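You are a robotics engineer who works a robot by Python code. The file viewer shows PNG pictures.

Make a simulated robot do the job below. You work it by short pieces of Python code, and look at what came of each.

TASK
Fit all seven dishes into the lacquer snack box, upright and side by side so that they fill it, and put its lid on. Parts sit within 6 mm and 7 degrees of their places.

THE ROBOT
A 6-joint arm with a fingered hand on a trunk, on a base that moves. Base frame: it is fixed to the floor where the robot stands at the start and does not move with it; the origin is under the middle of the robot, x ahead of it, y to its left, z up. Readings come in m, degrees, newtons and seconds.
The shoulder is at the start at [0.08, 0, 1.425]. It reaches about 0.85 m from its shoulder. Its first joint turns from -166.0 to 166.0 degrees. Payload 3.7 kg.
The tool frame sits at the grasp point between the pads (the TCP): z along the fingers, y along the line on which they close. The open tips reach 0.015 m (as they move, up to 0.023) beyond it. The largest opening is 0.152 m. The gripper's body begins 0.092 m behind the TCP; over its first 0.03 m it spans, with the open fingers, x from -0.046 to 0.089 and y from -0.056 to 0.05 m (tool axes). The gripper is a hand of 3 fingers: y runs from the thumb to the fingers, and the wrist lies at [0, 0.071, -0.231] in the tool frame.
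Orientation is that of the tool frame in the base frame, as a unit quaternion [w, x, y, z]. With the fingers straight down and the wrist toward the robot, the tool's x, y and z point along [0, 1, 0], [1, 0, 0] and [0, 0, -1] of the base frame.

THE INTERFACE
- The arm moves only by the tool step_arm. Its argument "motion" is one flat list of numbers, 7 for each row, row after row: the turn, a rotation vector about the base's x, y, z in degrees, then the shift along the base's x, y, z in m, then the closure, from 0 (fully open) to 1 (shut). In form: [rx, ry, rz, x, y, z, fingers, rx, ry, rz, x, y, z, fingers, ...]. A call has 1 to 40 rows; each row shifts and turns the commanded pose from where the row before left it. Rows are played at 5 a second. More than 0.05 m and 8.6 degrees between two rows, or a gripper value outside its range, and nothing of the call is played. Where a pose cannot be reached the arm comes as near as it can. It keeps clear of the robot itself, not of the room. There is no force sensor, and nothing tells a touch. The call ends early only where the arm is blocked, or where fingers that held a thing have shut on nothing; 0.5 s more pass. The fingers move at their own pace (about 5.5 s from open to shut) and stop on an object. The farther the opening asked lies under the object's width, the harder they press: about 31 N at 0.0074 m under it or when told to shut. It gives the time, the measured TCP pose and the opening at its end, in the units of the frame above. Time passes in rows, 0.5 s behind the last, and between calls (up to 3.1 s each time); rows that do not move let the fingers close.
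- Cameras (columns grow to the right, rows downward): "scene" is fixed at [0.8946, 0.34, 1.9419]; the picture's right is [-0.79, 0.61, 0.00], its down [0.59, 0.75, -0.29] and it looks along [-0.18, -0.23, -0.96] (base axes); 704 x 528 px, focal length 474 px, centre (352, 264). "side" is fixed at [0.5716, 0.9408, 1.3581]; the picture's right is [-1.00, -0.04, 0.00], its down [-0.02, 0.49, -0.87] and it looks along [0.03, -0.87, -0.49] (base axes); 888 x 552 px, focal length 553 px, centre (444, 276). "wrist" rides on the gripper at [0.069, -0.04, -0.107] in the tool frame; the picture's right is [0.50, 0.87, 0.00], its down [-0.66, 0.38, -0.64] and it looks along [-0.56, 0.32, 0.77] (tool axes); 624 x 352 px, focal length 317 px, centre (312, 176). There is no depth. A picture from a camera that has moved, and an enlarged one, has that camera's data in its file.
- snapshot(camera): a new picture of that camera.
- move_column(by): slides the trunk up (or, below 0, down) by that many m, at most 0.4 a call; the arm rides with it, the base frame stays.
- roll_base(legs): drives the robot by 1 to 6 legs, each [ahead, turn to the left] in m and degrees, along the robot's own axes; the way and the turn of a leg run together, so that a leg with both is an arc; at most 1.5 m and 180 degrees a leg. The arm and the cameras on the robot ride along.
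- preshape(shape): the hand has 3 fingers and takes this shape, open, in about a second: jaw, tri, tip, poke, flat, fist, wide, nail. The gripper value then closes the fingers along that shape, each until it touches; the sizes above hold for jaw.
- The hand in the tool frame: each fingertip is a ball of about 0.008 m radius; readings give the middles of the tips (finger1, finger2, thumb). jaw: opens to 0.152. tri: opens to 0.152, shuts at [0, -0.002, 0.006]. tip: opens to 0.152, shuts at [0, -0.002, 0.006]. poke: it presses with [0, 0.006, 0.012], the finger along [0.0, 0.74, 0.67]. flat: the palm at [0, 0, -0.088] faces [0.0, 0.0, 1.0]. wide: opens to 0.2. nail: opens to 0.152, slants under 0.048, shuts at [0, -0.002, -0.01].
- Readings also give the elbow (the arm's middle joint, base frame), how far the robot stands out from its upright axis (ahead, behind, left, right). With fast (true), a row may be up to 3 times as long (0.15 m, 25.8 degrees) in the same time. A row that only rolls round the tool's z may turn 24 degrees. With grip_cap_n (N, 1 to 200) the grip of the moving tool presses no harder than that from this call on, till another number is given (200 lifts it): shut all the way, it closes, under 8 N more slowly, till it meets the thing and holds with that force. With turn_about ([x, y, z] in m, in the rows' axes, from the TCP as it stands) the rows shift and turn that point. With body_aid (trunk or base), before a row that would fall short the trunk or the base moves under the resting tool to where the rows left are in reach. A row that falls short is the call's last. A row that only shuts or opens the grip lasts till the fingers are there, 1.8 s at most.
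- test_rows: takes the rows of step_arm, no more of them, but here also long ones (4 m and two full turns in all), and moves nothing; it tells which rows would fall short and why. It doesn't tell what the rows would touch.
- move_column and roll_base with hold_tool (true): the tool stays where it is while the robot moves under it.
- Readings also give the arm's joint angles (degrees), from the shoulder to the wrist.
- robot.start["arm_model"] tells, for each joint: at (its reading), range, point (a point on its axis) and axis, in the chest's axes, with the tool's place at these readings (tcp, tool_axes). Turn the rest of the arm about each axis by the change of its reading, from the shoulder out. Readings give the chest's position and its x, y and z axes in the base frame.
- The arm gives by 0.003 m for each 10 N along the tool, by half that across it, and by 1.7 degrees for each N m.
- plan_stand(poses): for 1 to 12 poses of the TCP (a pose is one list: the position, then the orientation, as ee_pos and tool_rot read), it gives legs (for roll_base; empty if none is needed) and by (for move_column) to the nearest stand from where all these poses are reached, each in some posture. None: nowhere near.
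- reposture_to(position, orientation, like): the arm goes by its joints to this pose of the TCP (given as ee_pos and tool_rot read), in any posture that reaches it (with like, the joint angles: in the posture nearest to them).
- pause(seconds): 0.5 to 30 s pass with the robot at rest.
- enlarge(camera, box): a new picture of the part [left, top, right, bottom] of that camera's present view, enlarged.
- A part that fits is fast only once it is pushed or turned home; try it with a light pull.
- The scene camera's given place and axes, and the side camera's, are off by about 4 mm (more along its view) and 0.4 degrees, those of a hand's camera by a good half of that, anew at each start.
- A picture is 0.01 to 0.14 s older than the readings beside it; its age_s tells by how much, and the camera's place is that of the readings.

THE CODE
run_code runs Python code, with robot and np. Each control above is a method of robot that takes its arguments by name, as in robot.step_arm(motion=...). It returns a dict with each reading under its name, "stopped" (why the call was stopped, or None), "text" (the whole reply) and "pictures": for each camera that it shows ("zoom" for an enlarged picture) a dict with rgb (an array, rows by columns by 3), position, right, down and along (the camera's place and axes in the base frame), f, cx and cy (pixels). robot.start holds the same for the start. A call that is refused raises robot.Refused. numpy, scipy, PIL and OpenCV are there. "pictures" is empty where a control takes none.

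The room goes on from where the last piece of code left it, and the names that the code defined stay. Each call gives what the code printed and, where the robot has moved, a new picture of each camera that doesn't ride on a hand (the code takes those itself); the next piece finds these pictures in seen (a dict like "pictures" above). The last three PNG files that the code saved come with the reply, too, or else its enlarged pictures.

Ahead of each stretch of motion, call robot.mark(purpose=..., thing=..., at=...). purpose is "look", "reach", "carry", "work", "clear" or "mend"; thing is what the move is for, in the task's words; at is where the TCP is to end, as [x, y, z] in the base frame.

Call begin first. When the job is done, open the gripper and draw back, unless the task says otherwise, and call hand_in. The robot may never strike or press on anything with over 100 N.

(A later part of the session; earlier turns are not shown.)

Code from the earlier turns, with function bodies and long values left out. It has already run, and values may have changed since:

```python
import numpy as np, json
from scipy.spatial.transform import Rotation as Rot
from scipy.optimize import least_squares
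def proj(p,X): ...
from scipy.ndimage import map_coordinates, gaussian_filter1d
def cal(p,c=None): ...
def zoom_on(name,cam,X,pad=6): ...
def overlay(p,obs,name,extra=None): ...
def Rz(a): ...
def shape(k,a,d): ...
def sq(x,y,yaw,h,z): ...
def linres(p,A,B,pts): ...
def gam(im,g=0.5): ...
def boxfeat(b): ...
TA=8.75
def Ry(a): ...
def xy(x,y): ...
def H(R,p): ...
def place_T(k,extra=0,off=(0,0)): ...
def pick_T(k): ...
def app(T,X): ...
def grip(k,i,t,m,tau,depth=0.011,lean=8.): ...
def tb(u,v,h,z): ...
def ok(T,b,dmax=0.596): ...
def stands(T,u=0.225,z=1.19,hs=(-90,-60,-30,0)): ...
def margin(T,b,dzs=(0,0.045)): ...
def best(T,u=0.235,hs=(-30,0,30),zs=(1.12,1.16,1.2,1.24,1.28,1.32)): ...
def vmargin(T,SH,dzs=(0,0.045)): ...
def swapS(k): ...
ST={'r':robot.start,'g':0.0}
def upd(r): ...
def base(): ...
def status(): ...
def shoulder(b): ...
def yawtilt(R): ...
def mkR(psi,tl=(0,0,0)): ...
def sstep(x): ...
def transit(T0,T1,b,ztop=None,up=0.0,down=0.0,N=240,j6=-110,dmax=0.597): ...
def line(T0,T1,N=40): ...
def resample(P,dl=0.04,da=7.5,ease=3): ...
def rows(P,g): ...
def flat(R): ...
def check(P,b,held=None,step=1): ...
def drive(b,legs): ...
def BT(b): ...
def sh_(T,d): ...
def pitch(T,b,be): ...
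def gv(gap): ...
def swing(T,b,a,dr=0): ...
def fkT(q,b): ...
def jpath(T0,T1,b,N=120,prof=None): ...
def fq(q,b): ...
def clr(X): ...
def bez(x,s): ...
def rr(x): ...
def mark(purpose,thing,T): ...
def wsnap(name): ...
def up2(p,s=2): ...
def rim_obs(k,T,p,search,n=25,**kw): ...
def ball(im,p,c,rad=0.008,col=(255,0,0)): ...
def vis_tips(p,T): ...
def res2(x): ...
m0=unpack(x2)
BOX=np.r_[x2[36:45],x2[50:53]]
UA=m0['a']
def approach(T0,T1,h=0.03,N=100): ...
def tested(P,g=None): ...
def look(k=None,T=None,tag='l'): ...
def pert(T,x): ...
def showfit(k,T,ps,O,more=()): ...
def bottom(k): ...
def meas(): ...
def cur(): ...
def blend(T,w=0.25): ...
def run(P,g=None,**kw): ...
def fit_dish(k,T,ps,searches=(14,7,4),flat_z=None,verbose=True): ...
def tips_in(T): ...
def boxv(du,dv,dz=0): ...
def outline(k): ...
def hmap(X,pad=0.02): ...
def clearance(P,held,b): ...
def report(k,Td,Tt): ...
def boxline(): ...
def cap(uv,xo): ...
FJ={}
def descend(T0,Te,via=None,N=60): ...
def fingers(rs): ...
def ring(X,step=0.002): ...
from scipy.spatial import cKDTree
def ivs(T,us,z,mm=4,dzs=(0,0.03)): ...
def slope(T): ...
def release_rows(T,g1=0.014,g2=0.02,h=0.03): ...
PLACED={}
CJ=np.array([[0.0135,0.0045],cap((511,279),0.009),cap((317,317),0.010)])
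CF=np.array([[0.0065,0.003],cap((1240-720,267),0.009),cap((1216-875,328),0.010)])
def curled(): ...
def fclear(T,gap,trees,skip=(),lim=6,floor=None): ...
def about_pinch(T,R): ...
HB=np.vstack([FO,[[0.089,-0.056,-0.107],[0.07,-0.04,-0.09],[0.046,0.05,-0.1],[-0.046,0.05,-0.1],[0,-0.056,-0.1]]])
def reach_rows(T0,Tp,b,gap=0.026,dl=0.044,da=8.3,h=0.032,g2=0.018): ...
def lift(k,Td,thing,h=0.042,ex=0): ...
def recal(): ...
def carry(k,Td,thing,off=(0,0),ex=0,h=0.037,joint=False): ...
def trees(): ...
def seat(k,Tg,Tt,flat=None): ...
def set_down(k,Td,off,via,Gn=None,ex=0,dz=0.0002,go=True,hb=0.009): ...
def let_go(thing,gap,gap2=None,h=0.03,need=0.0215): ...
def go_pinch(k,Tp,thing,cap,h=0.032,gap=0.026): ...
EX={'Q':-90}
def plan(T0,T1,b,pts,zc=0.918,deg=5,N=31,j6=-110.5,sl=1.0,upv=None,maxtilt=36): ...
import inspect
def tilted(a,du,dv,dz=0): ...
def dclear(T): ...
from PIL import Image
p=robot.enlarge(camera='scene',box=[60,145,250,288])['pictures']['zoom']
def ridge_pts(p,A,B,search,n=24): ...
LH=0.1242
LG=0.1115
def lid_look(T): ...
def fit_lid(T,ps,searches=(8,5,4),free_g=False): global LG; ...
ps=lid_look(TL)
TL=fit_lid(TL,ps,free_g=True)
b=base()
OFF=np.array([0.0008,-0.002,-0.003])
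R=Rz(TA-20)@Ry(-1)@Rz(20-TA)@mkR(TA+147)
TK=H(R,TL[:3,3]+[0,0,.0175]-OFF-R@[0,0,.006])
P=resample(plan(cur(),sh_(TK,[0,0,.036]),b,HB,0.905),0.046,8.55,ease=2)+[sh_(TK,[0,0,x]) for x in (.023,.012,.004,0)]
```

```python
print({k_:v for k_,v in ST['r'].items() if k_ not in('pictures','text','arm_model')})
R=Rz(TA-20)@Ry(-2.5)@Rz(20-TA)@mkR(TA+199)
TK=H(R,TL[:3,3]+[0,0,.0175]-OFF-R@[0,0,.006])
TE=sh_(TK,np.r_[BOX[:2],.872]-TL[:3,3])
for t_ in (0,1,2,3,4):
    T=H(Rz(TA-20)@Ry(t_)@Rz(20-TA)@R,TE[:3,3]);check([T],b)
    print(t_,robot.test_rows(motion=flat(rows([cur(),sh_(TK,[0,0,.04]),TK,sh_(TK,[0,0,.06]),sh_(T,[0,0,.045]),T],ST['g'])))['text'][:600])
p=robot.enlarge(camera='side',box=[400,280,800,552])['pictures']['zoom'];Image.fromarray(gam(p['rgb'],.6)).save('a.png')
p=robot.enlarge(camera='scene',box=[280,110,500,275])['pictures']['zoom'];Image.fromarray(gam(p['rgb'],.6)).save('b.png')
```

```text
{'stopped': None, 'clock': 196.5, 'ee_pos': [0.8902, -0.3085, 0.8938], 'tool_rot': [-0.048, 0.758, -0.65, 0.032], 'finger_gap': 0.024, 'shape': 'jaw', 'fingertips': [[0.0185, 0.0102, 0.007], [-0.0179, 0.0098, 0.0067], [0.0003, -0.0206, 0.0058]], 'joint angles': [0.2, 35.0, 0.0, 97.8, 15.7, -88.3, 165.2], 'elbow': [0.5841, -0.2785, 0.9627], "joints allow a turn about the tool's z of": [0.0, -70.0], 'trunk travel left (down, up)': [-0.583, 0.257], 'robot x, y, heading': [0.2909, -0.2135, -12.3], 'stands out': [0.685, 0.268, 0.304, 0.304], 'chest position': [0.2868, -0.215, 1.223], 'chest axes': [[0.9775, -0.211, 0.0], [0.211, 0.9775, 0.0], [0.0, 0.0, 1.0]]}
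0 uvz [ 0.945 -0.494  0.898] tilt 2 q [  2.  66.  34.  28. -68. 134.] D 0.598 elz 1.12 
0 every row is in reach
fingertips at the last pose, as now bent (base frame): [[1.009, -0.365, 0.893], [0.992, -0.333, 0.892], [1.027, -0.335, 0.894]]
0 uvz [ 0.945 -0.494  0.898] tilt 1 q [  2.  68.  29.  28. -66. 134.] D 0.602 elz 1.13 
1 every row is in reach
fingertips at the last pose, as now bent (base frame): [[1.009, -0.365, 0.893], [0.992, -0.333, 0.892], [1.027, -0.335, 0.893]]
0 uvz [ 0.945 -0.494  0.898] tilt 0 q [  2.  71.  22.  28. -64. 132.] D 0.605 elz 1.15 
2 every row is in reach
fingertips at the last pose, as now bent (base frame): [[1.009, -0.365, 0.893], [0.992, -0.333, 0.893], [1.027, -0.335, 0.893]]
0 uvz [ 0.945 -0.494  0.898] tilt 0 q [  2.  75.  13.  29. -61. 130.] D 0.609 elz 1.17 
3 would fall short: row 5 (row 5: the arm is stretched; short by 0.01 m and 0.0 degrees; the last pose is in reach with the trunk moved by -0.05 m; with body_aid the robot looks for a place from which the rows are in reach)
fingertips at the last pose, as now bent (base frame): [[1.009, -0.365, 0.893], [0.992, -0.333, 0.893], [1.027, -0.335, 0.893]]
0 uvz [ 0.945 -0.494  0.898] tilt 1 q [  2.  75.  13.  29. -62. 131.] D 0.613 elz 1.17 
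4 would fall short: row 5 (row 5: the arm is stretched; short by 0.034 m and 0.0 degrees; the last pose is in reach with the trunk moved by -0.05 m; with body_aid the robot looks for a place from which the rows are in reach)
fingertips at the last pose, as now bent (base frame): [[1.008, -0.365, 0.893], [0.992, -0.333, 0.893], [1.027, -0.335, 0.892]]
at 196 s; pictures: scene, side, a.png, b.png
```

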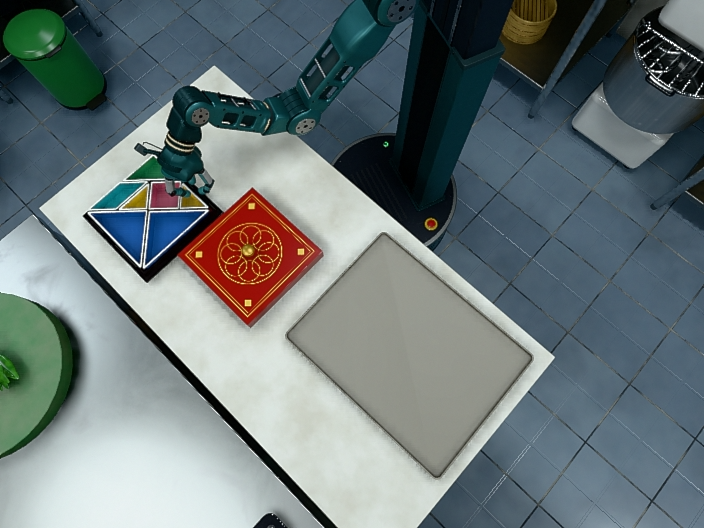

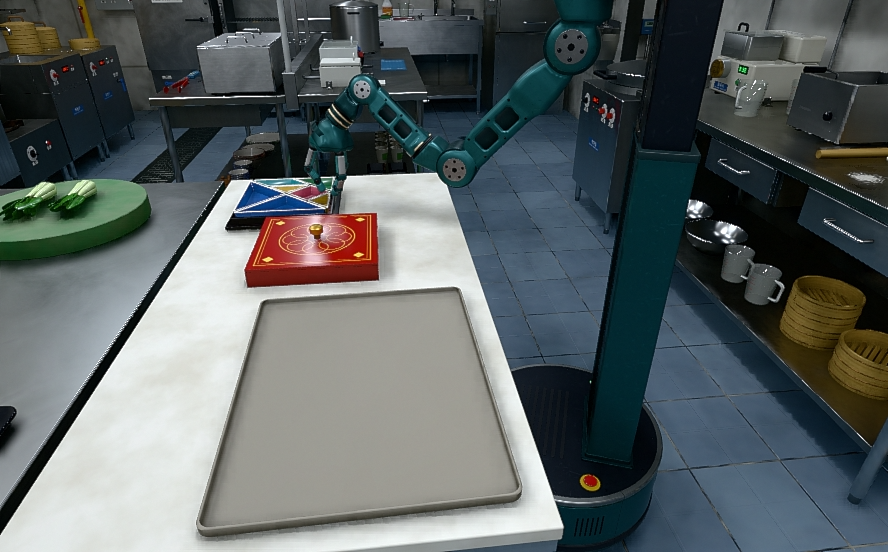

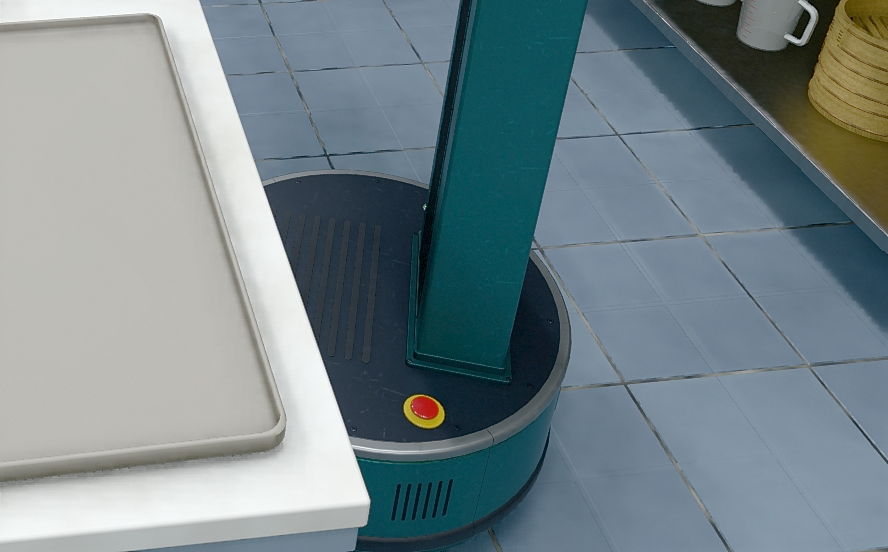

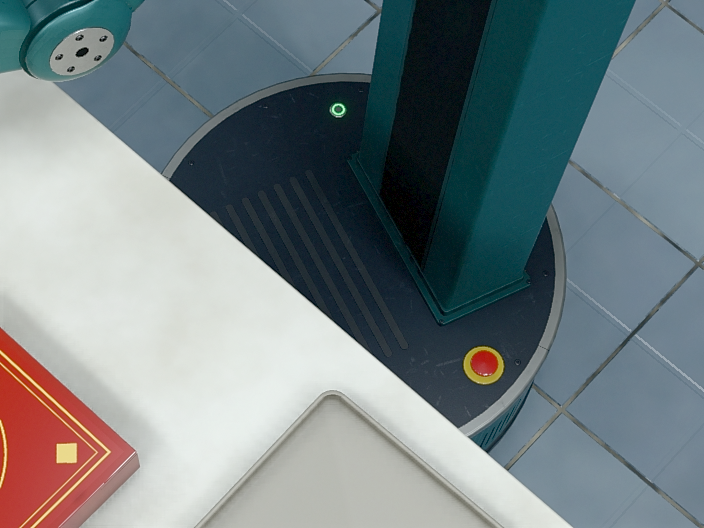

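```python
R=Rz(TA-20)@Ry(-3)@Rz(20-TA)@mkR(TA+199)
TK=H(R,TL[:3,3]+[0,0,.0175]-OFF-R@[0,0,.006])
P=resample(transit(cur(),TK,b,ztop=0.934,up=0.0,down=0.036),0.036,6,ease=3)
clearance(P,HB,b);check(P,b)
zz=np.linspace(.014,.031,8);KN=np.vstack([np.c_[r_*np.cos(np.linspace(0,6.28,40)),r_*np.sin(np.linspace(0,6.28,40)),np.full(40,z)] for z in zz for r_ in (.015,.008)])
kt={'knob':cKDTree(app(TL,KN))};c=[fclear(sh_(T,OFF),.05,kt,lim=999)['knob'] for T in P];print(c)
assert min(c)>6
tested(P,gv(.05));mark('reach','lid',TK);run(P,gv(.05))
p=up2(wsnap('kw'));overlay(p,[],'a',[app(TL,KN[i*40:(i+1)*40]) for i in (0,10)]+[app(TL,sq(0,0,0,LG,0))])
X=app(TL,KN)
tips=app(meas(),np.array(ST['r']['fingertips']))
for cam,nm in (('side','b'),('scene','c')):
    p=zoom_on('k'+cam,cam,X,8);overlay(p,[],nm,[])
```

```text
clear mm [27, 35, 47, 57, 64, 66, 68, 36, 31, 12, -3, -12] elbow 0.079 max joint step [4. 2. 0. 1. 1. 3. 1.] J6 min -97 J7 max 169
0 uvz [ 0.833 -0.441  0.896] tilt 7 q [  0.  35.  98.  16. -89. 165.] D 0.454 elz 0.96 
1 uvz [ 0.834 -0.439  0.904] tilt 7 q [ -0.  36.  98.  16. -90. 166.] D 0.452 elz 0.97 
2 uvz [ 0.837 -0.427  0.915] tilt 6 q [ -2.  37.  99.  15. -92. 166.] D 0.450 elz 0.97 
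3 uvz [ 0.842 -0.405  0.926] tilt 6 q [ -4.  39.  99.  14. -94. 167.] D 0.448 elz 0.98 
4 uvz [ 0.848 -0.373  0.933] tilt 5 q [ -8.  40.  99.  13. -95. 168.] D 0.448 elz 0.98 
5 uvz [ 0.852 -0.34   0.934] tilt 5 q [-12.  40.  99.  12. -96. 168.] D 0.449 elz 0.98 
6 uvz [ 0.854 -0.306  0.934] tilt 4 q [-16.  40.  99.  11. -96. 168.] D 0.449 elz 0.98 
7 uvz [ 0.854 -0.273  0.934] tilt 3 q [-20.  40.  99.  10. -97. 169.] D 0.450 elz 0.99 
8 uvz [ 0.851 -0.24   0.928] tilt 3 q [-24.  40.  98.   9. -96. 169.] D 0.452 elz 0.98 
9 uvz [ 0.85  -0.227  0.91 ] tilt 3 q [-26.  38.  97.   8. -93. 169.] D 0.456 elz 0.98 
10 uvz [ 0.85  -0.227  0.893] tilt 3 q [-26.  37.  96.   8. -91. 168.] D 0.459 elz 0.97 
11 uvz [ 0.85  -0.227  0.885] tilt 3 q [-26.  36.  95.   8. -89. 168.] D 0.461 elz 0.97 
[151.9, 152.4, 146.2, 129.8, 102.2, 72.7, 45.9, 28.4, 21.5, 12.1, 9.5, 9.5]
rows 11 end error mm [-0.7  1.2 -0. ] deg 0.40
t 199.2 tcp [0.8737, -0.094, 0.8848] q [-26.0, 35.9, 0.0, 95.3, 7.6, -89.5, 168.4] gap 0.05 tips [[0.0291, 0.0171, 0.0066], [-0.0288, 0.0167, 0.006], [0.0001, -0.0329, 0.0054]] base uvh z [ 0.2509 -0.256 ] -20.93 1.223 out [0.648, 0.268, 0.304, 0.304]
at 199 s; pictures: scene, side, a.png, b.png, c.png
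```

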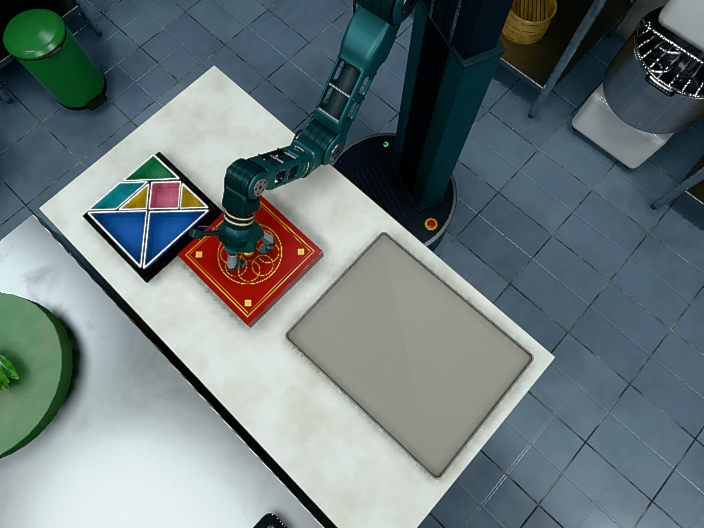

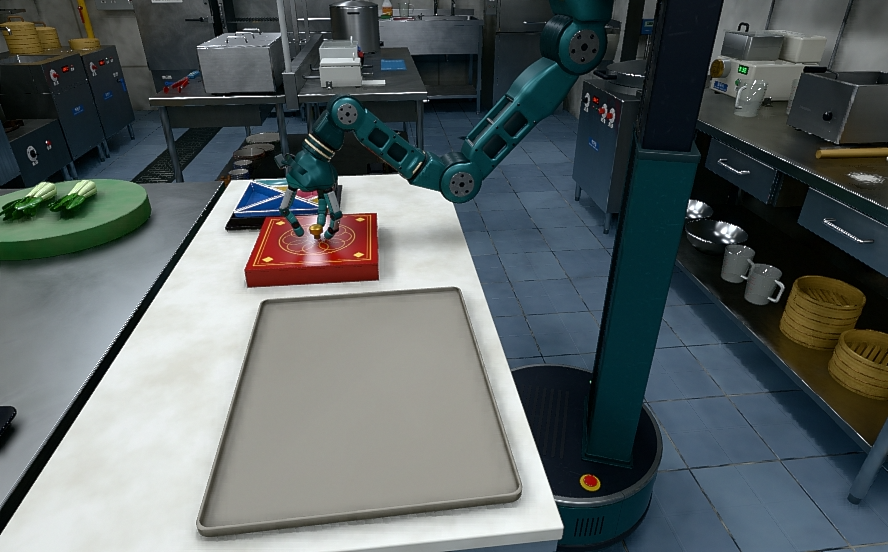

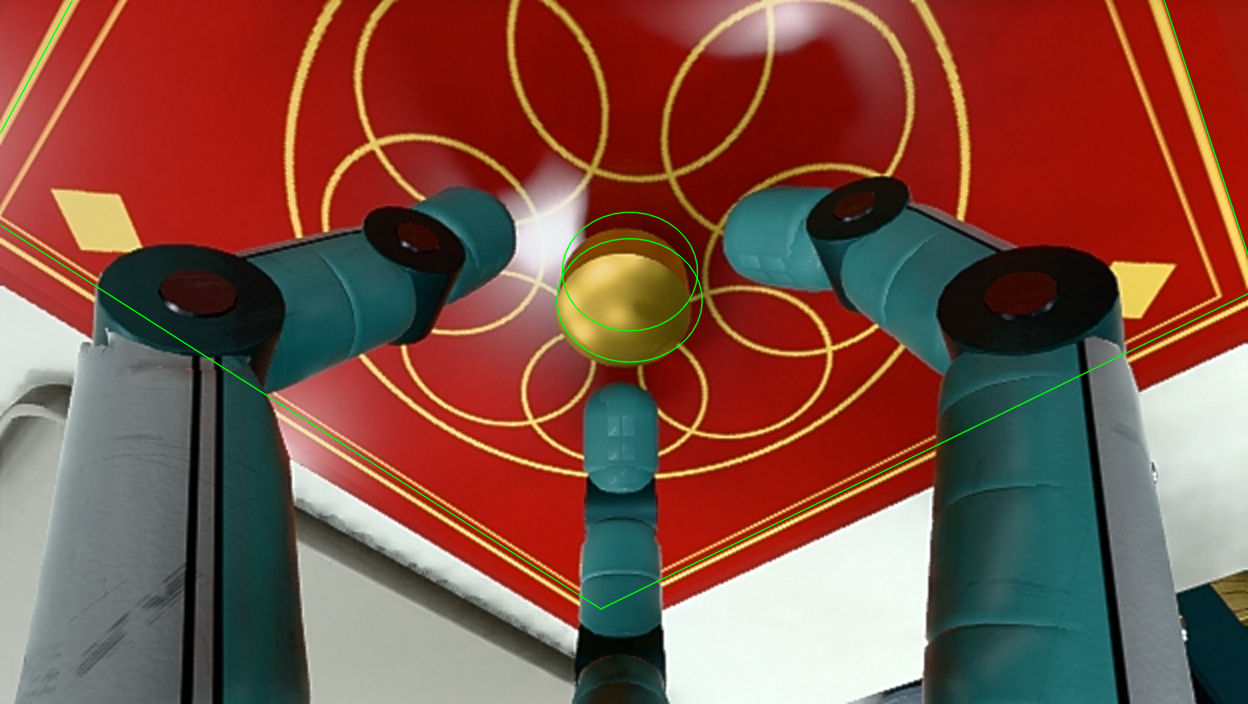

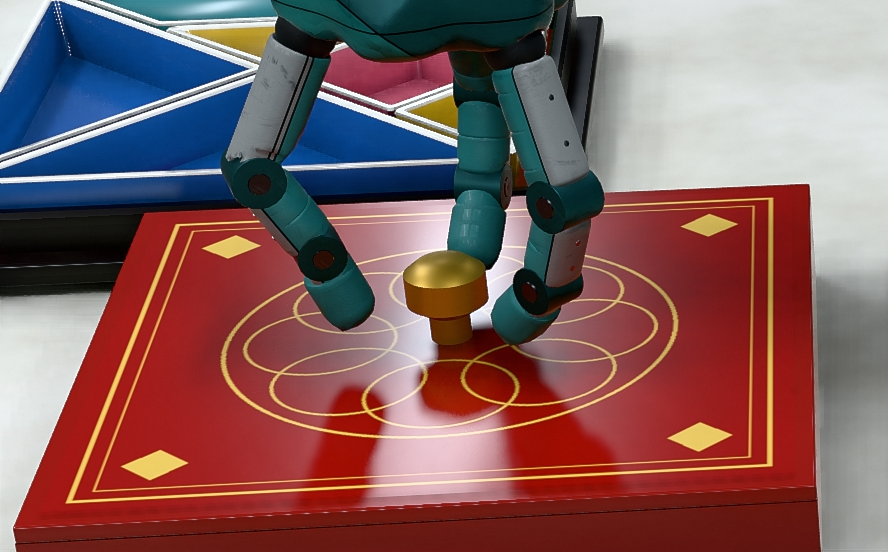

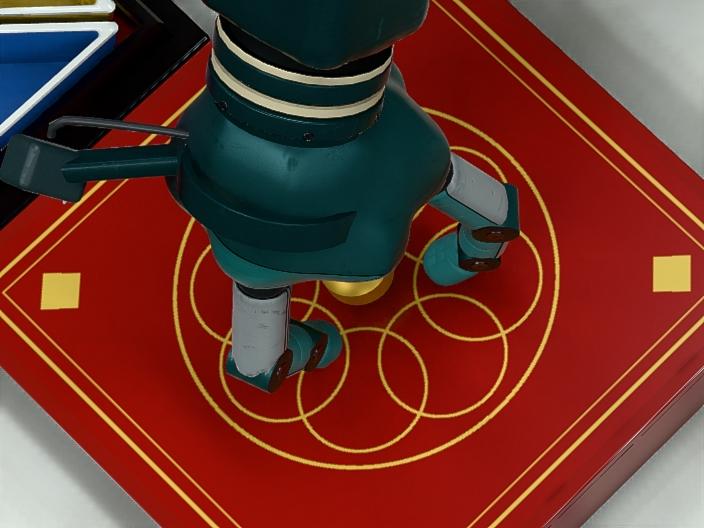

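```python
def lid_in_tool(T,searches=(16,9,6)):
    p=up2(wsnap('kw'))
    for s in searches:
        X=app(T,sq(0,0,0,LG,0));q=cal(p);O=[];seg=[]
        for i in range(4):
            L=np.linspace(sq(0,0,0,LG,0)[i],sq(0,0,0,LG,0)[(i+1)%4],200);W=app(T,L);uv=proj(q,W);ok=((W-q['position'])@q['along']>.02)&(uv>0).all(1)&(uv<[1248,704]).all(1)
            if ok.sum()>5:
                pts=ridge_pts(p,W[ok][0],W[ok][-1],s,40)
                if len(pts)>3: O.append((0,i,p,pts));seg.append(L[ok][[0,-1]])
        f=least_squares(lambda x:np.concatenate([x]+[linres(q,*app(pert(T,x),sg),o[3]) for o,sg in zip(O,seg)]),np.zeros(6),loss='soft_l1',f_scale=.5,x_scale=[.001]*3+[.01]*3);T=pert(T,f.x)
    overlay(p,O,'c',[app(T,KN[i*40:(i+1)*40]) for i in (0,10)])
    E=np.linalg.inv(T)@meas();print([len(o[3]) for o in O],'res %.2f'%np.median(abs(f.fun)),'tool in lid',np.round(E[:3,3]*1000,1),'z axis',np.round(np.degrees(E[:2,2]),1),'tips',np.round(1000*app(E,np.array(ST['r']['fingertips'])),1).tolist())
    return E
E=lid_in_tool(sh_(TL,-OFF*[1,1,0]))
for x in PLACED:
    Tg=PLACED[x];X=app(Tg,shape(x,UA,0));ps=[zoom_on('t1','side',X,8),zoom_on('t2','scene',X,8)]
    T,O=fit_dish(x,Tg,ps,(4,3,3),verbose=False);print(x,[len(o[3]) for o in O],end=' ');report(x,T,place_T(x,EX.get(x,0)))
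F=boxfeat(BOX)
for cam,nm in (('side','a'),('scene','b')):
    p=zoom_on('b'+cam,cam,F['fg'],6);p=up2(p);p['rgb']=gam(p['rgb'],.6);overlay(p,[],nm,[F['fg'],F['co']])
```

```text
[38, 27, 24] res 0.02 tool in lid [-0.6  1.3 24.6] z axis [ 2.7 -1.3] tips [[-7.1, -31.9, 18.4], [-25.4, 23.0, 16.9], [30.8, 11.7, 20.4]]
L2 [17, 21, 25, 25, 25, 25] offset from place mm (u,v,z) [1.8 3.3 0.1] rot deg [-0.2 -0.   0. ] bottom z [0.8332 0.8328 0.8329]
L1 [25, 25, 25, 25, 25] offset from place mm (u,v,z) [ 1.2 -0.5  0.2] rot deg [0.1 0.  0. ] bottom z [0.8331 0.833  0.8332]
P [3, 25, 24, 25, 25, 25] offset from place mm (u,v,z) [ 0.6 -2.3  0.3] rot deg [ 0.  -0.1  0.8] bottom z [0.833  0.8332 0.8333 0.8331]
M [25, 25, 13] offset from place mm (u,v,z) [-1.  -5.  -3.8] rot deg [-1.9  0.8  1. ] bottom z [0.8306 0.8275 0.8294]
S2 [4, 4, 25, 25, 25, 25] offset from place mm (u,v,z) [ 2.  -2.8 -1. ] rot deg [ 0.3 -2.4  2.3] bottom z [0.8321 0.8301 0.8337]
Q [16, 4, 25, 25, 25, 25] offset from place mm (u,v,z) [1.  0.2 0.4] rot deg [-0.   0.2 -0. ] bottom z [0.8333 0.8335 0.8333 0.8332]
S1 [13, 25, 25, 25] offset from place mm (u,v,z) [1.4 0.5 0.7] rot deg [-0.5  0.3  0.2] bottom z [0.8334 0.834  0.8333]
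at 199 s; pictures: c.png, a.png, b.png
```

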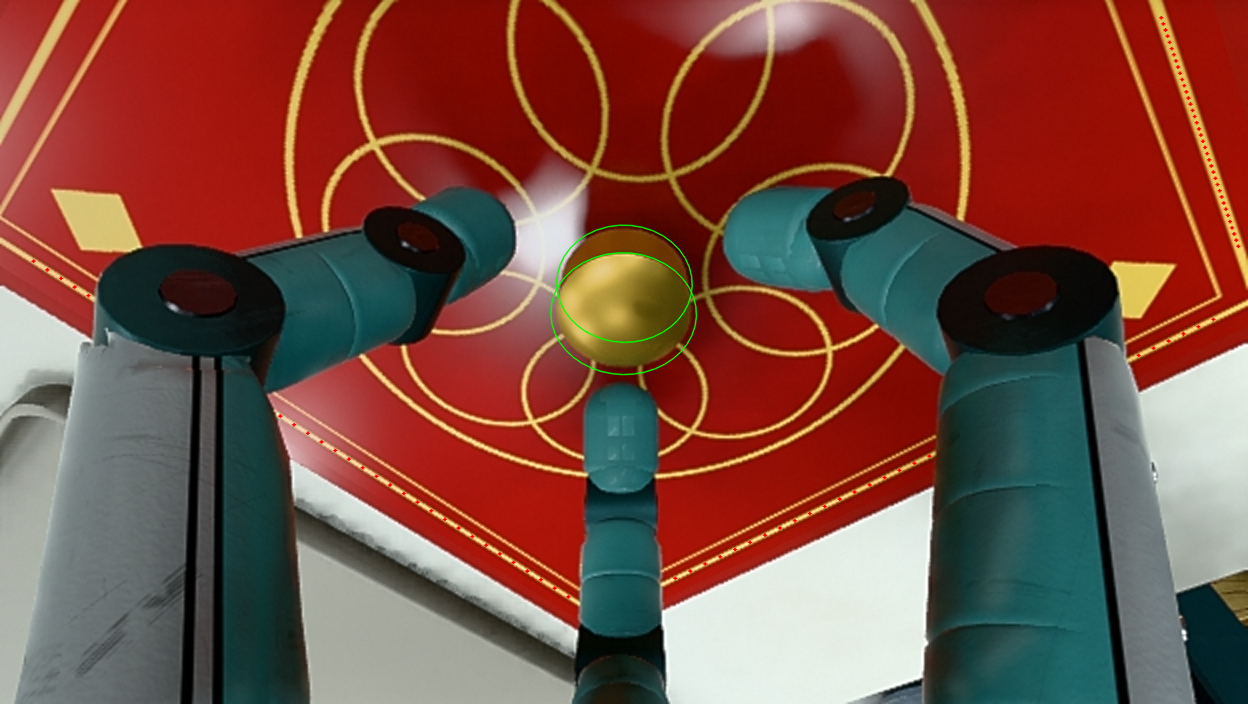

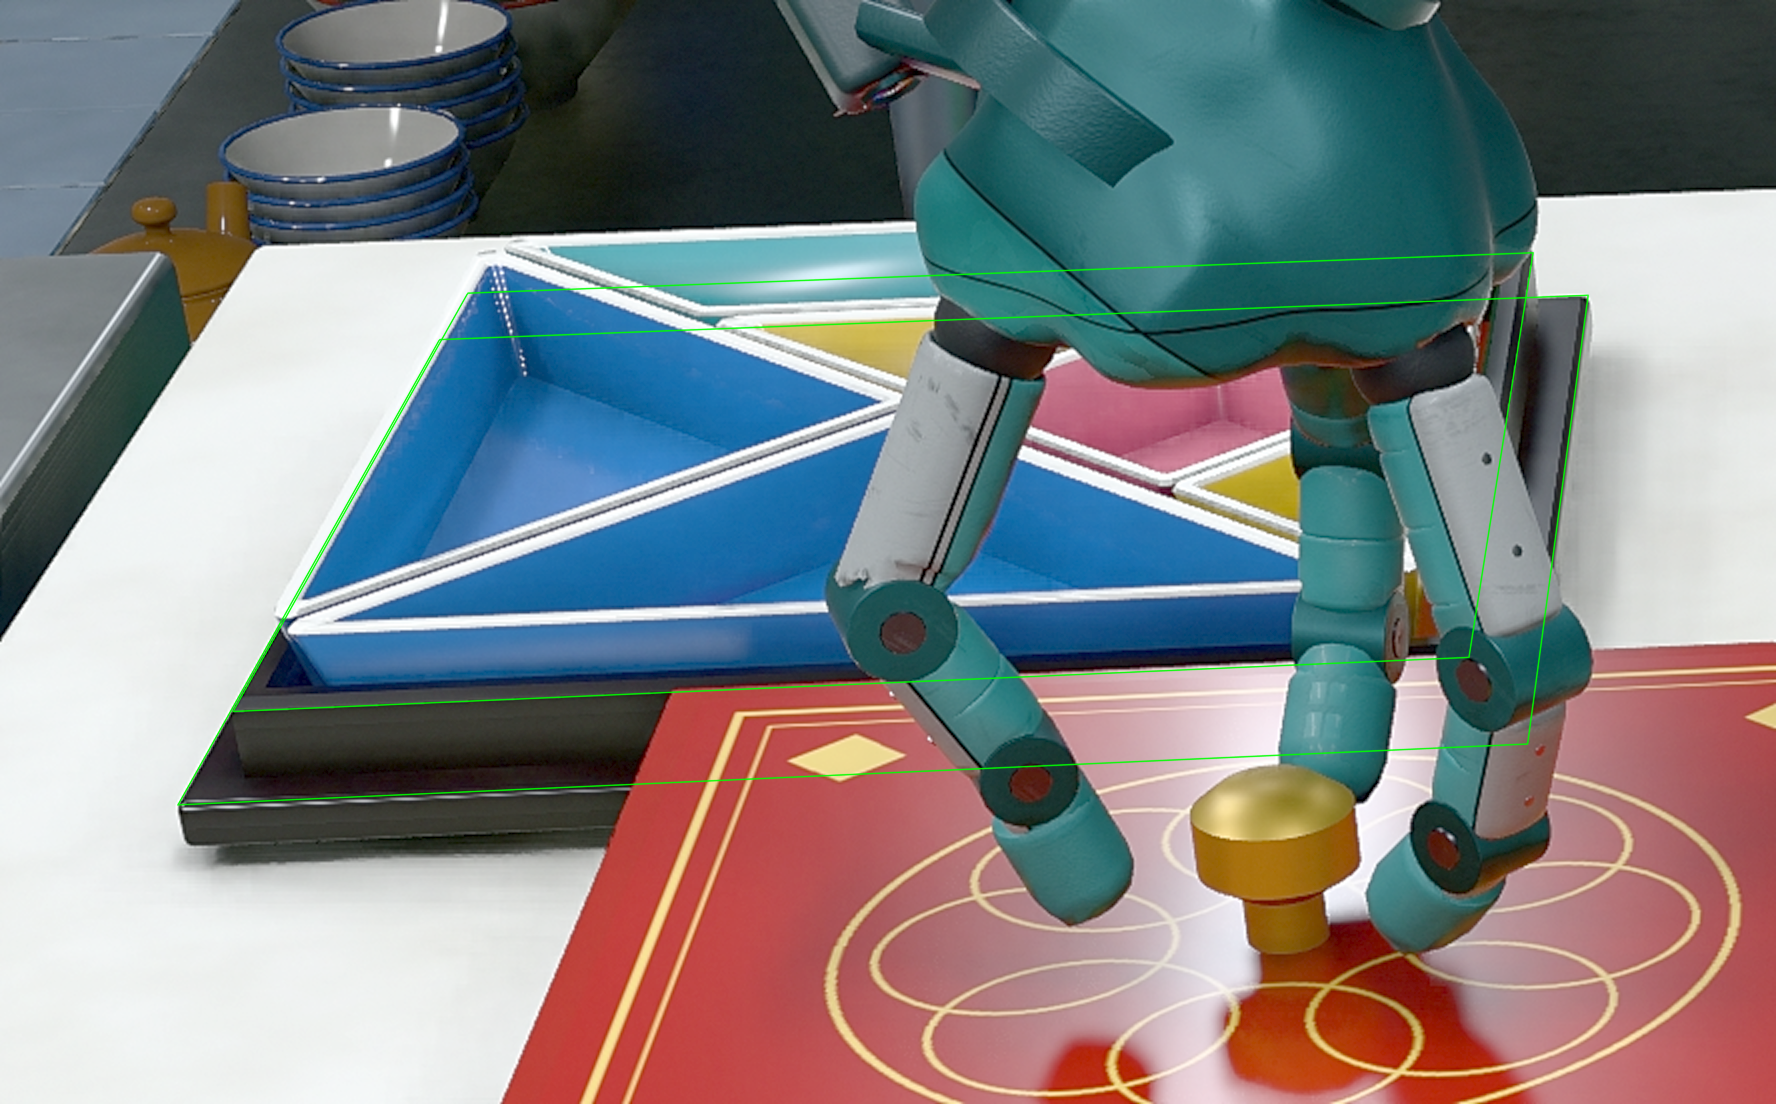

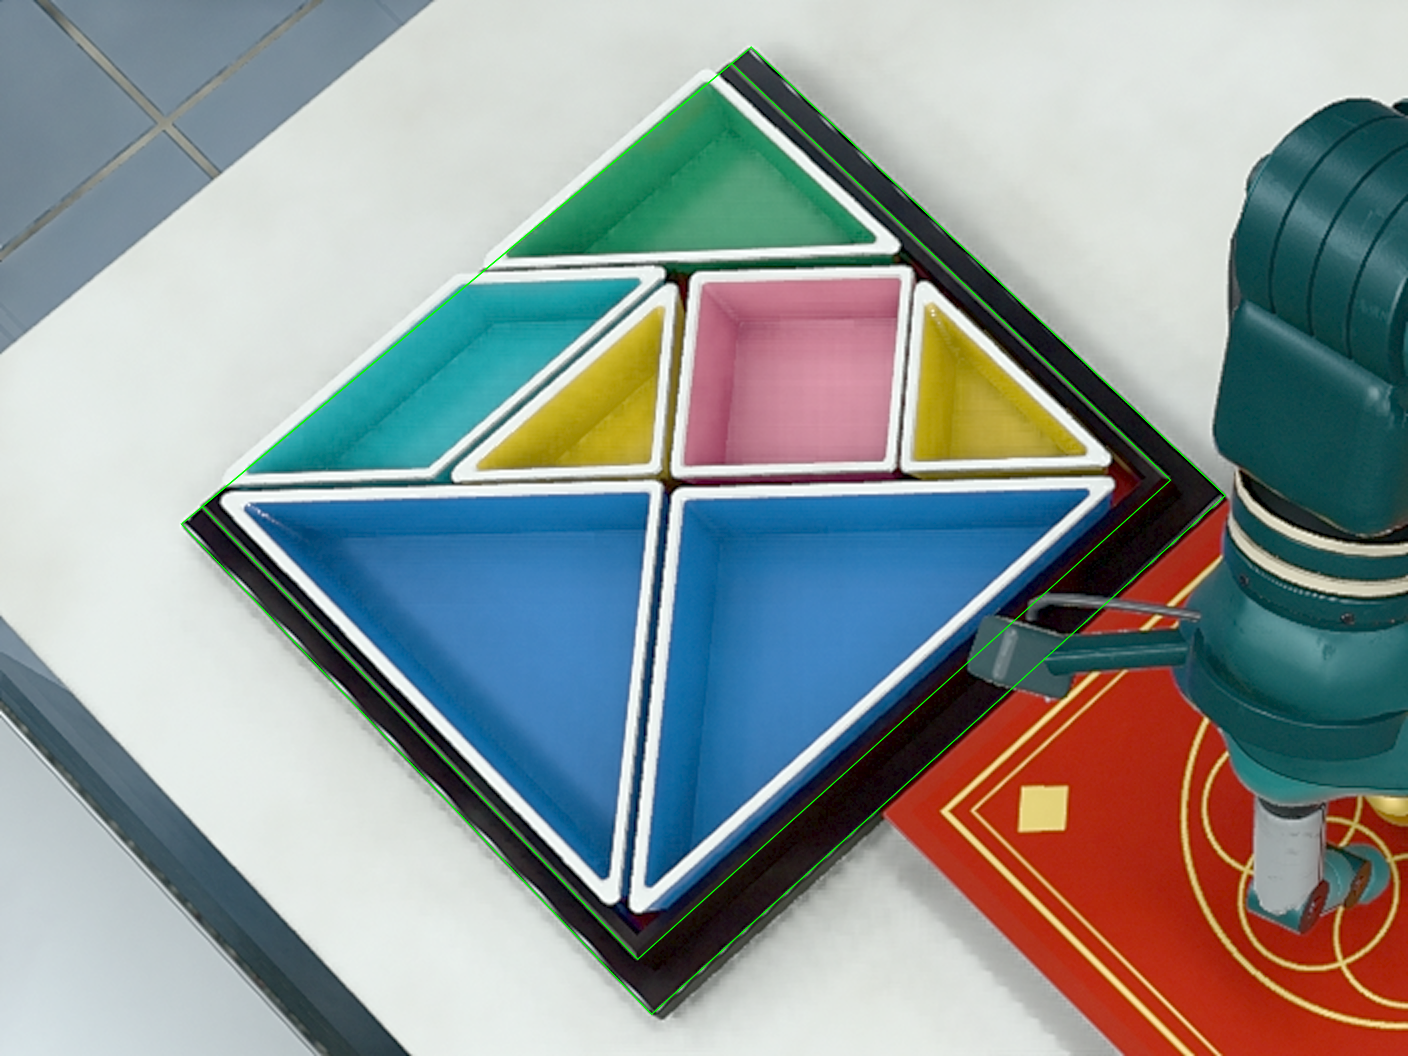

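```python
mark('reach','lid',cur());T=cur();run([T,T],[1],grip_cap_n=20);E=lid_in_tool(meas()@np.linalg.inv(E))
ps=lid_look(TL);TL=fit_lid(TL,ps)
```

```text
rows 1 end error mm [-0.3 -0.2  0.2] deg 0.28
t 201.5 tcp [0.8739, -0.0951, 0.885] q [-26.0, 35.8, 0.0, 95.5, 7.7, -89.7, 168.3] gap 0.0232 tips [[0.0184, 0.0108, 0.0055], [-0.0154, 0.0091, 0.0052], [0.0003, -0.0187, 0.0056]] base uvh z [ 0.252  -0.2566] -20.93 1.2225 out [0.648, 0.268, 0.304, 0.304]
[38, 28, 26] res 0.02 tool in lid [-0.2  2.  24.9] z axis [ 2.6 -1.1] tips [[-4.0, -19.1, 19.6], [-13.6, 13.3, 18.8], [17.8, 7.8, 20.0]]
lid pts [('si', 0, 11), ('si', 1, 24), ('si', 2, 22), ('si', 3, 24), ('sc', 0, 10), ('sc', 1, 24), ('sc', 2, 24), ('sc', 3, 21)] res 0.10 pos [ 0.8751 -0.0985  0.8583] LG 0.1101 
 rel box mm [-96.7 266.  858.3] rot [ 0.01  0.04 -0.37]
at 202 s; pictures: scene, side, c.png, a.png, b.png
```

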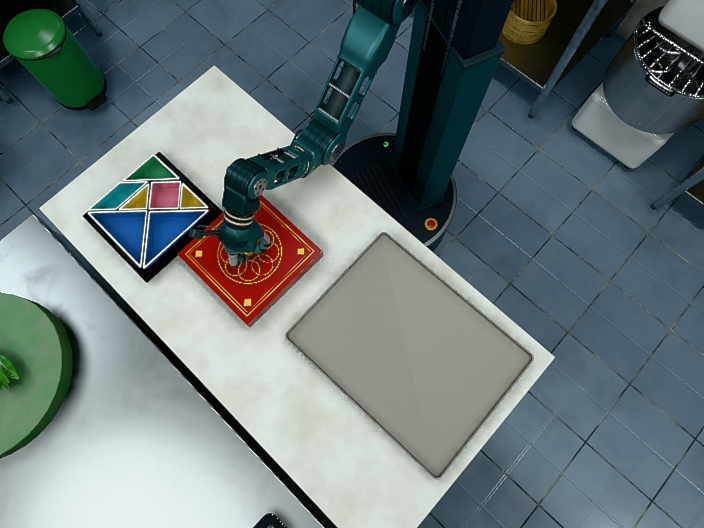

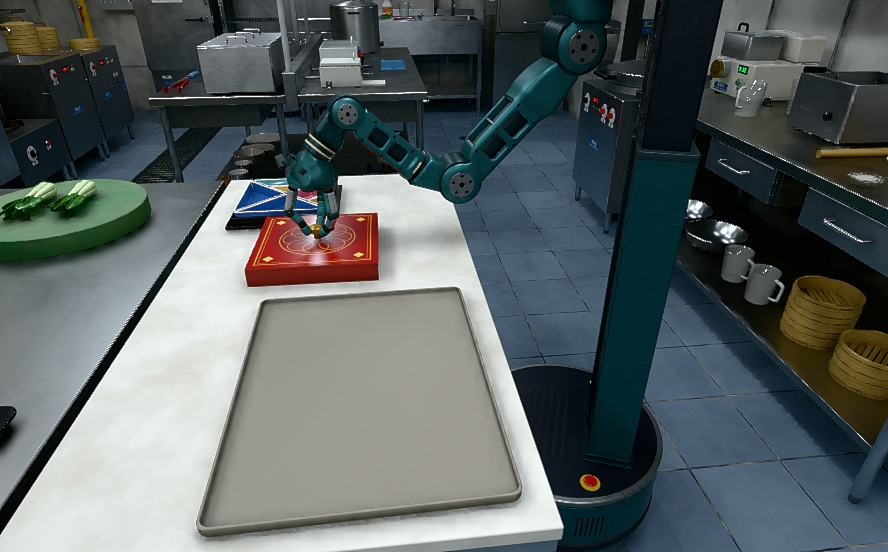

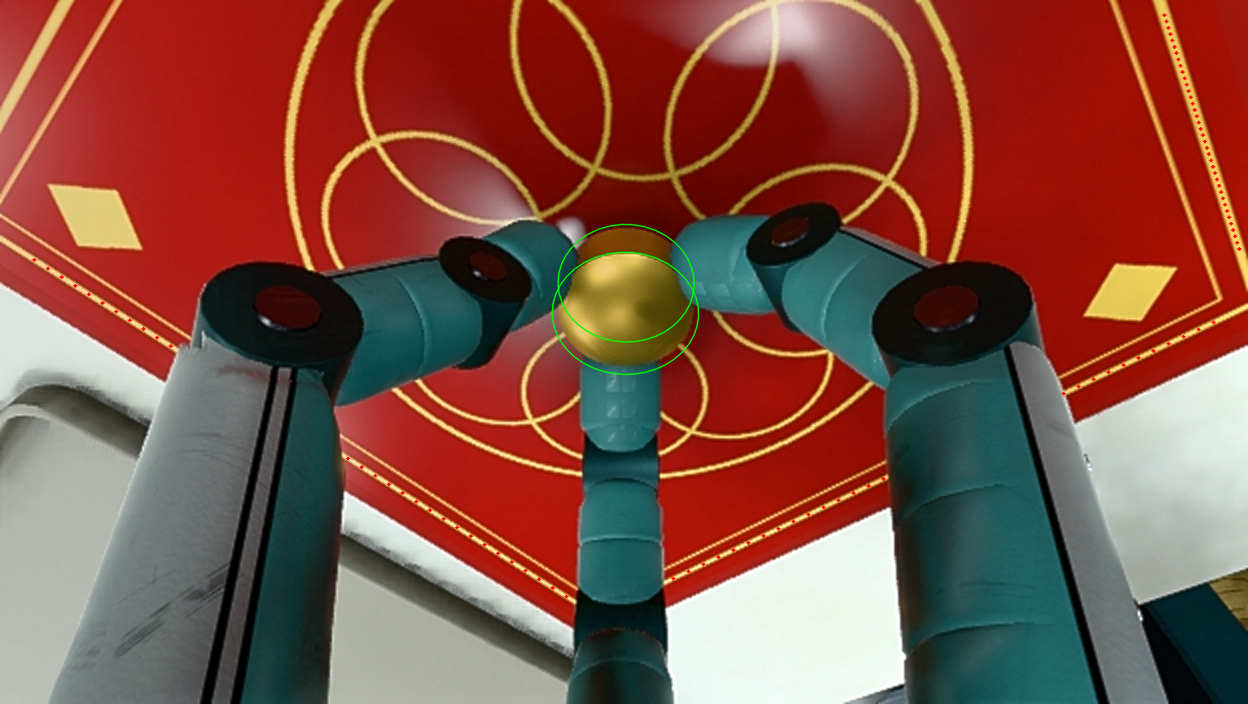

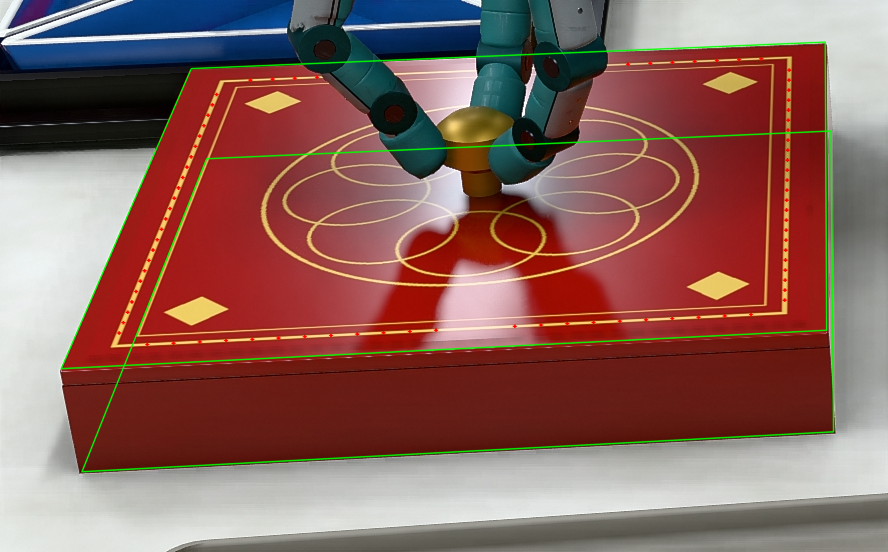

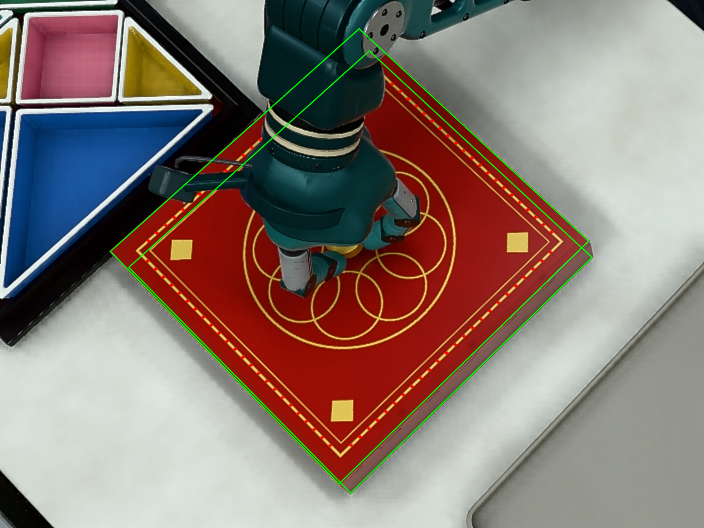

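```python
ST['lid_held']=True
TLB=H(Rz(BOX[2]),[BOX[0],BOX[1],0.8715])
Gi=np.linalg.inv(cur())@TL;mark('carry','lid',TLB@np.linalg.inv(Gi))
P=resample(line(cur(),sh_(cur(),[0,0,0.062])),0.013,ease=3);tested(P);run(P)
E=lid_in_tool(meas()@np.linalg.inv(E),(30,16,9,6))
Tg=sh_(meas()@np.linalg.inv(E),[.001,-.001,-.002]);ps=lid_look(Tg);TL=fit_lid(Tg,ps)
```

```text
rows 8 end error mm [0.7 1.3 1.2] deg 0.21
t 203.4 tcp [0.8749, -0.0937, 0.9481] q [-26.0, 42.4, 0.0, 98.5, 7.7, -99.2, 169.7] gap 0.0229 tips [[0.0186, 0.0093, 0.0051], [-0.0154, 0.0091, 0.0052], [0.0003, -0.0187, 0.0056]] base uvh z [ 0.252  -0.2565] -20.93 1.2225 out [0.648, 0.268, 0.304, 0.304]
[38, 28, 25] res 0.02 tool in lid [ 0.   1.6 24.3] z axis [ 2.8 -1.2] tips [[-2.2, -19.1, 19.5], [-13.5, 12.9, 18.2], [18.0, 7.5, 19.4]]
lid pts [('si', 0, 10), ('si', 1, 24), ('si', 2, 21), ('si', 3, 24), ('sc', 0, 9), ('sc', 1, 24), ('sc', 2, 24), ('sc', 3, 22)] res 0.08 pos [ 0.8755 -0.0977  0.921 ] LG 0.1101 
 rel box mm [-96.1 266.7 921. ] rot [-0.07  0.02 -0.68]
at 203 s; pictures: scene, side, c.png, a.png, b.png
```

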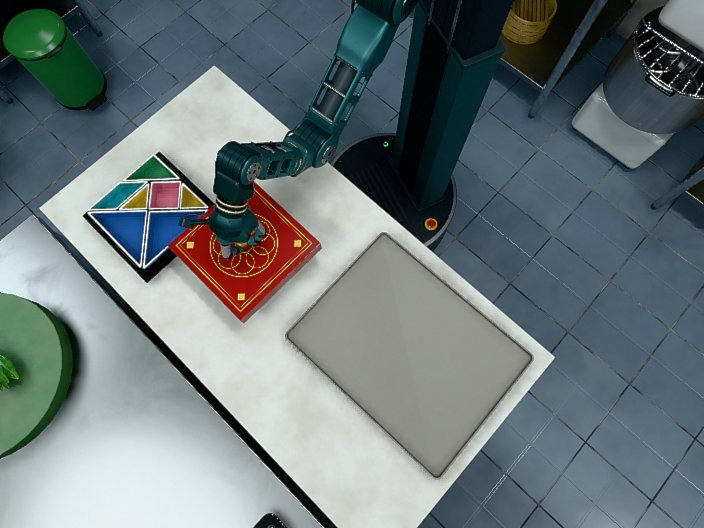

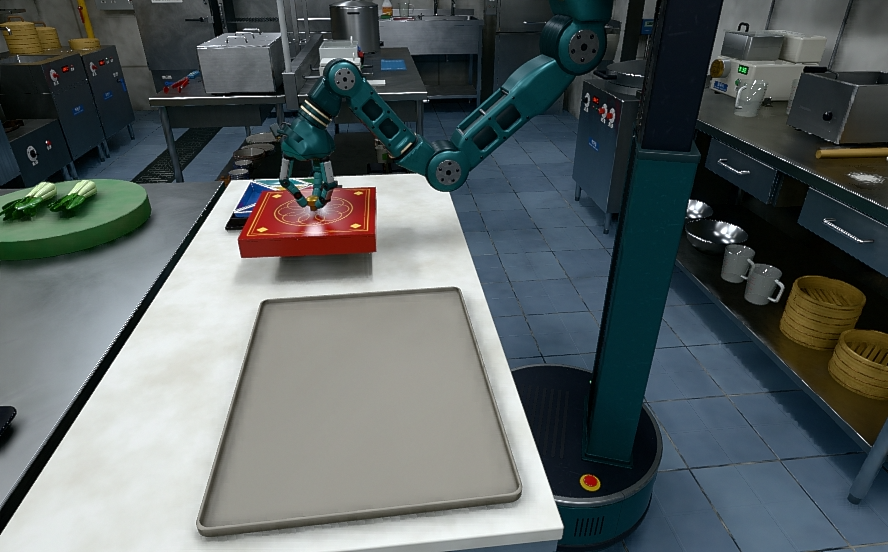

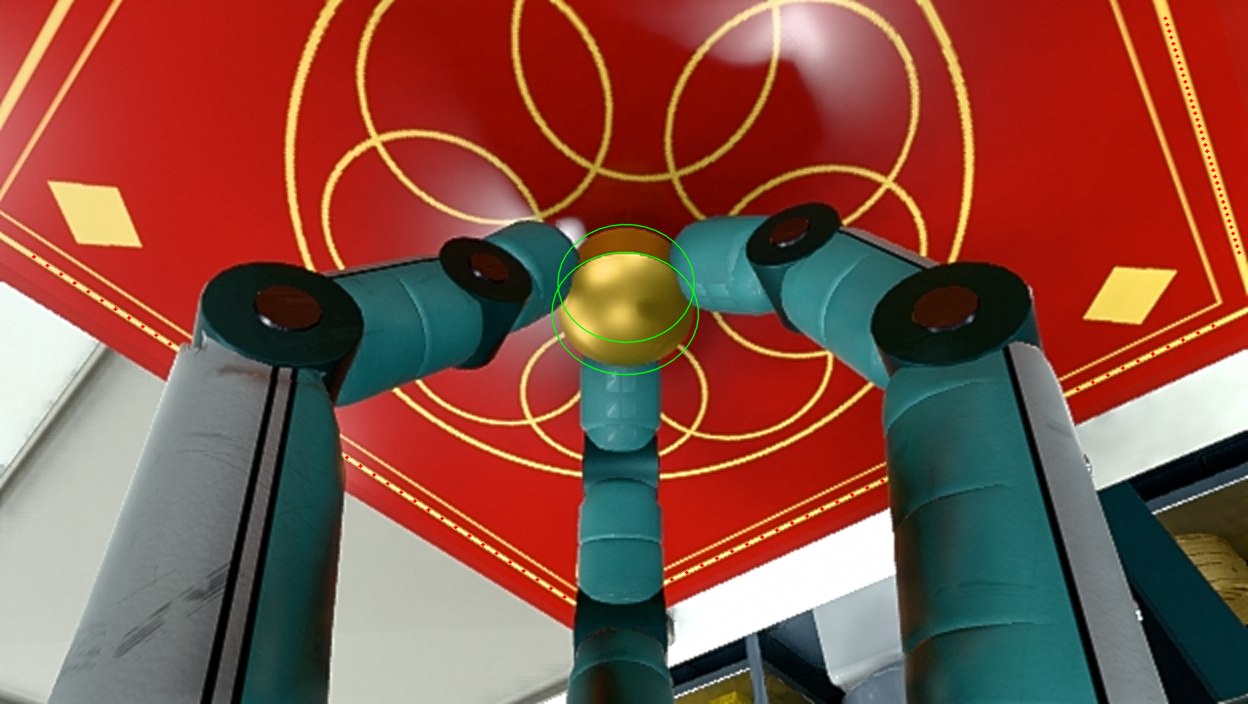

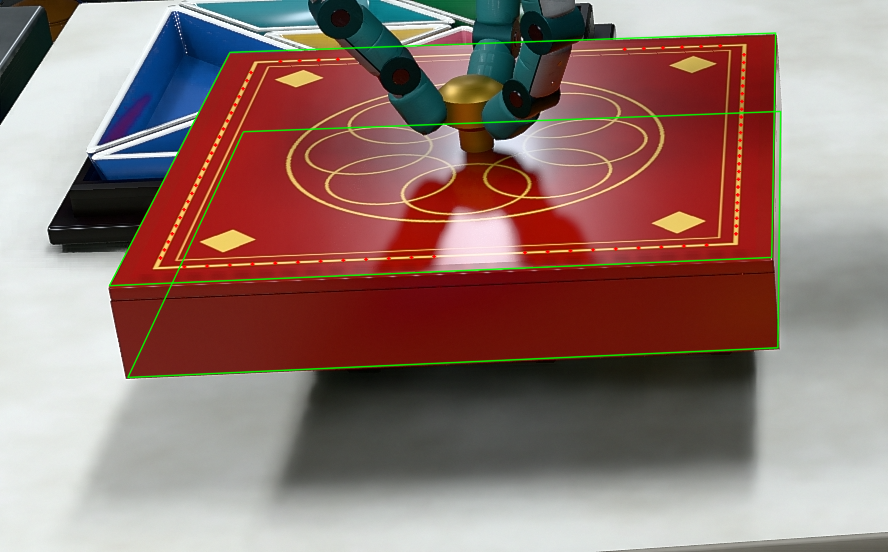

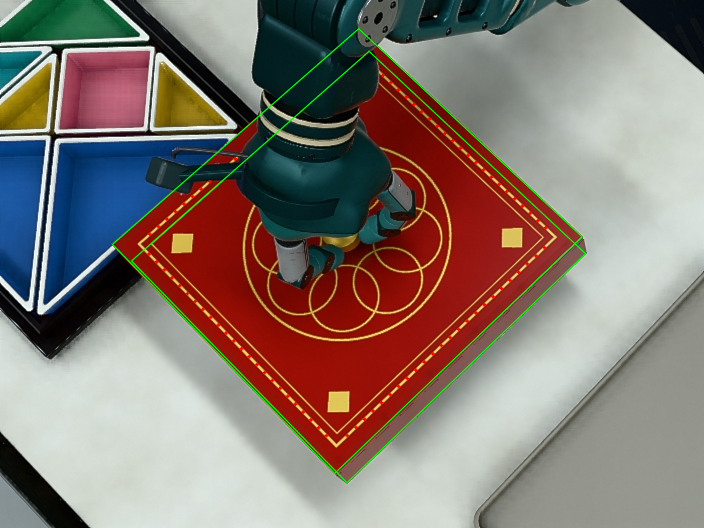

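```python
Gi=np.linalg.inv(cur())@TL;T0=cur();Th=sh_(TLB,[0,0,0.9085-0.8715])@np.linalg.inv(Gi)
L=line(T0,Th,200)
for i,T in enumerate(L): T[2,3]=T0[2,3]+(Th[2,3]-T0[2,3])*(i/199)**12
P=resample(L,0.028,ease=4);clearance(P,app(Gi,np.vstack([sq(0,0,0,LH,-.039),[[0,-LH,-.039],[0,0,-.039]]])),base());tested(P)
mark('carry','lid',TLB@np.linalg.inv(Gi));run(P)
E=lid_in_tool(meas()@np.linalg.inv(E),(30,16,9,6))
Tg=sh_(meas()@np.linalg.inv(E),[.001,-.001,-.002]);ps=lid_look(Tg);TL=fit_lid(Tg,ps)
```

```text
clear mm [61, 21, 21, 21, 21, 21, 21, 21, 20, 20, 20, 19, 17, 14, 10, 8] elbow 0.108 max joint step [3. 3. 0. 7. 2. 3. 3.] J6 min -99 J7 max 170
rows 15 end error mm [-0.7 -0.8  0.5] deg 0.42
t 207.0 tcp [1.0087, -0.3448, 0.9352] q [2.2, 66.5, 0.0, 40.6, 27.1, -74.1, 137.3] gap 0.023 tips [[0.0186, 0.0093, 0.0051], [-0.0154, 0.0091, 0.0052], [0.0003, -0.0187, 0.0056]] base uvh z [ 0.2522 -0.2568] -20.93 1.2225 out [0.832, 0.268, 0.304, 0.304]
[38, 12, 28, 25] res 0.02 tool in lid [ 0.6  0.6 24.1] z axis [ 3.  -0.6] tips [[-1.6, -20.1, 19.1], [-12.9, 12.0, 18.0], [18.5, 6.6, 19.3]]
lid pts [('si', 0, 5), ('si', 1, 24), ('si', 2, 19), ('si', 3, 24), ('sc', 0, 12), ('sc', 1, 24), ('sc', 2, 24), ('sc', 3, 24)] res 0.09 pos [ 1.0095 -0.3488  0.9089] LG 0.1101 
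 rel box mm [ -1.4  -1.6 908.9] rot [-0.29  0.19 -0.44]
at 207 s; pictures: scene, side, c.png, a.png, b.png
```

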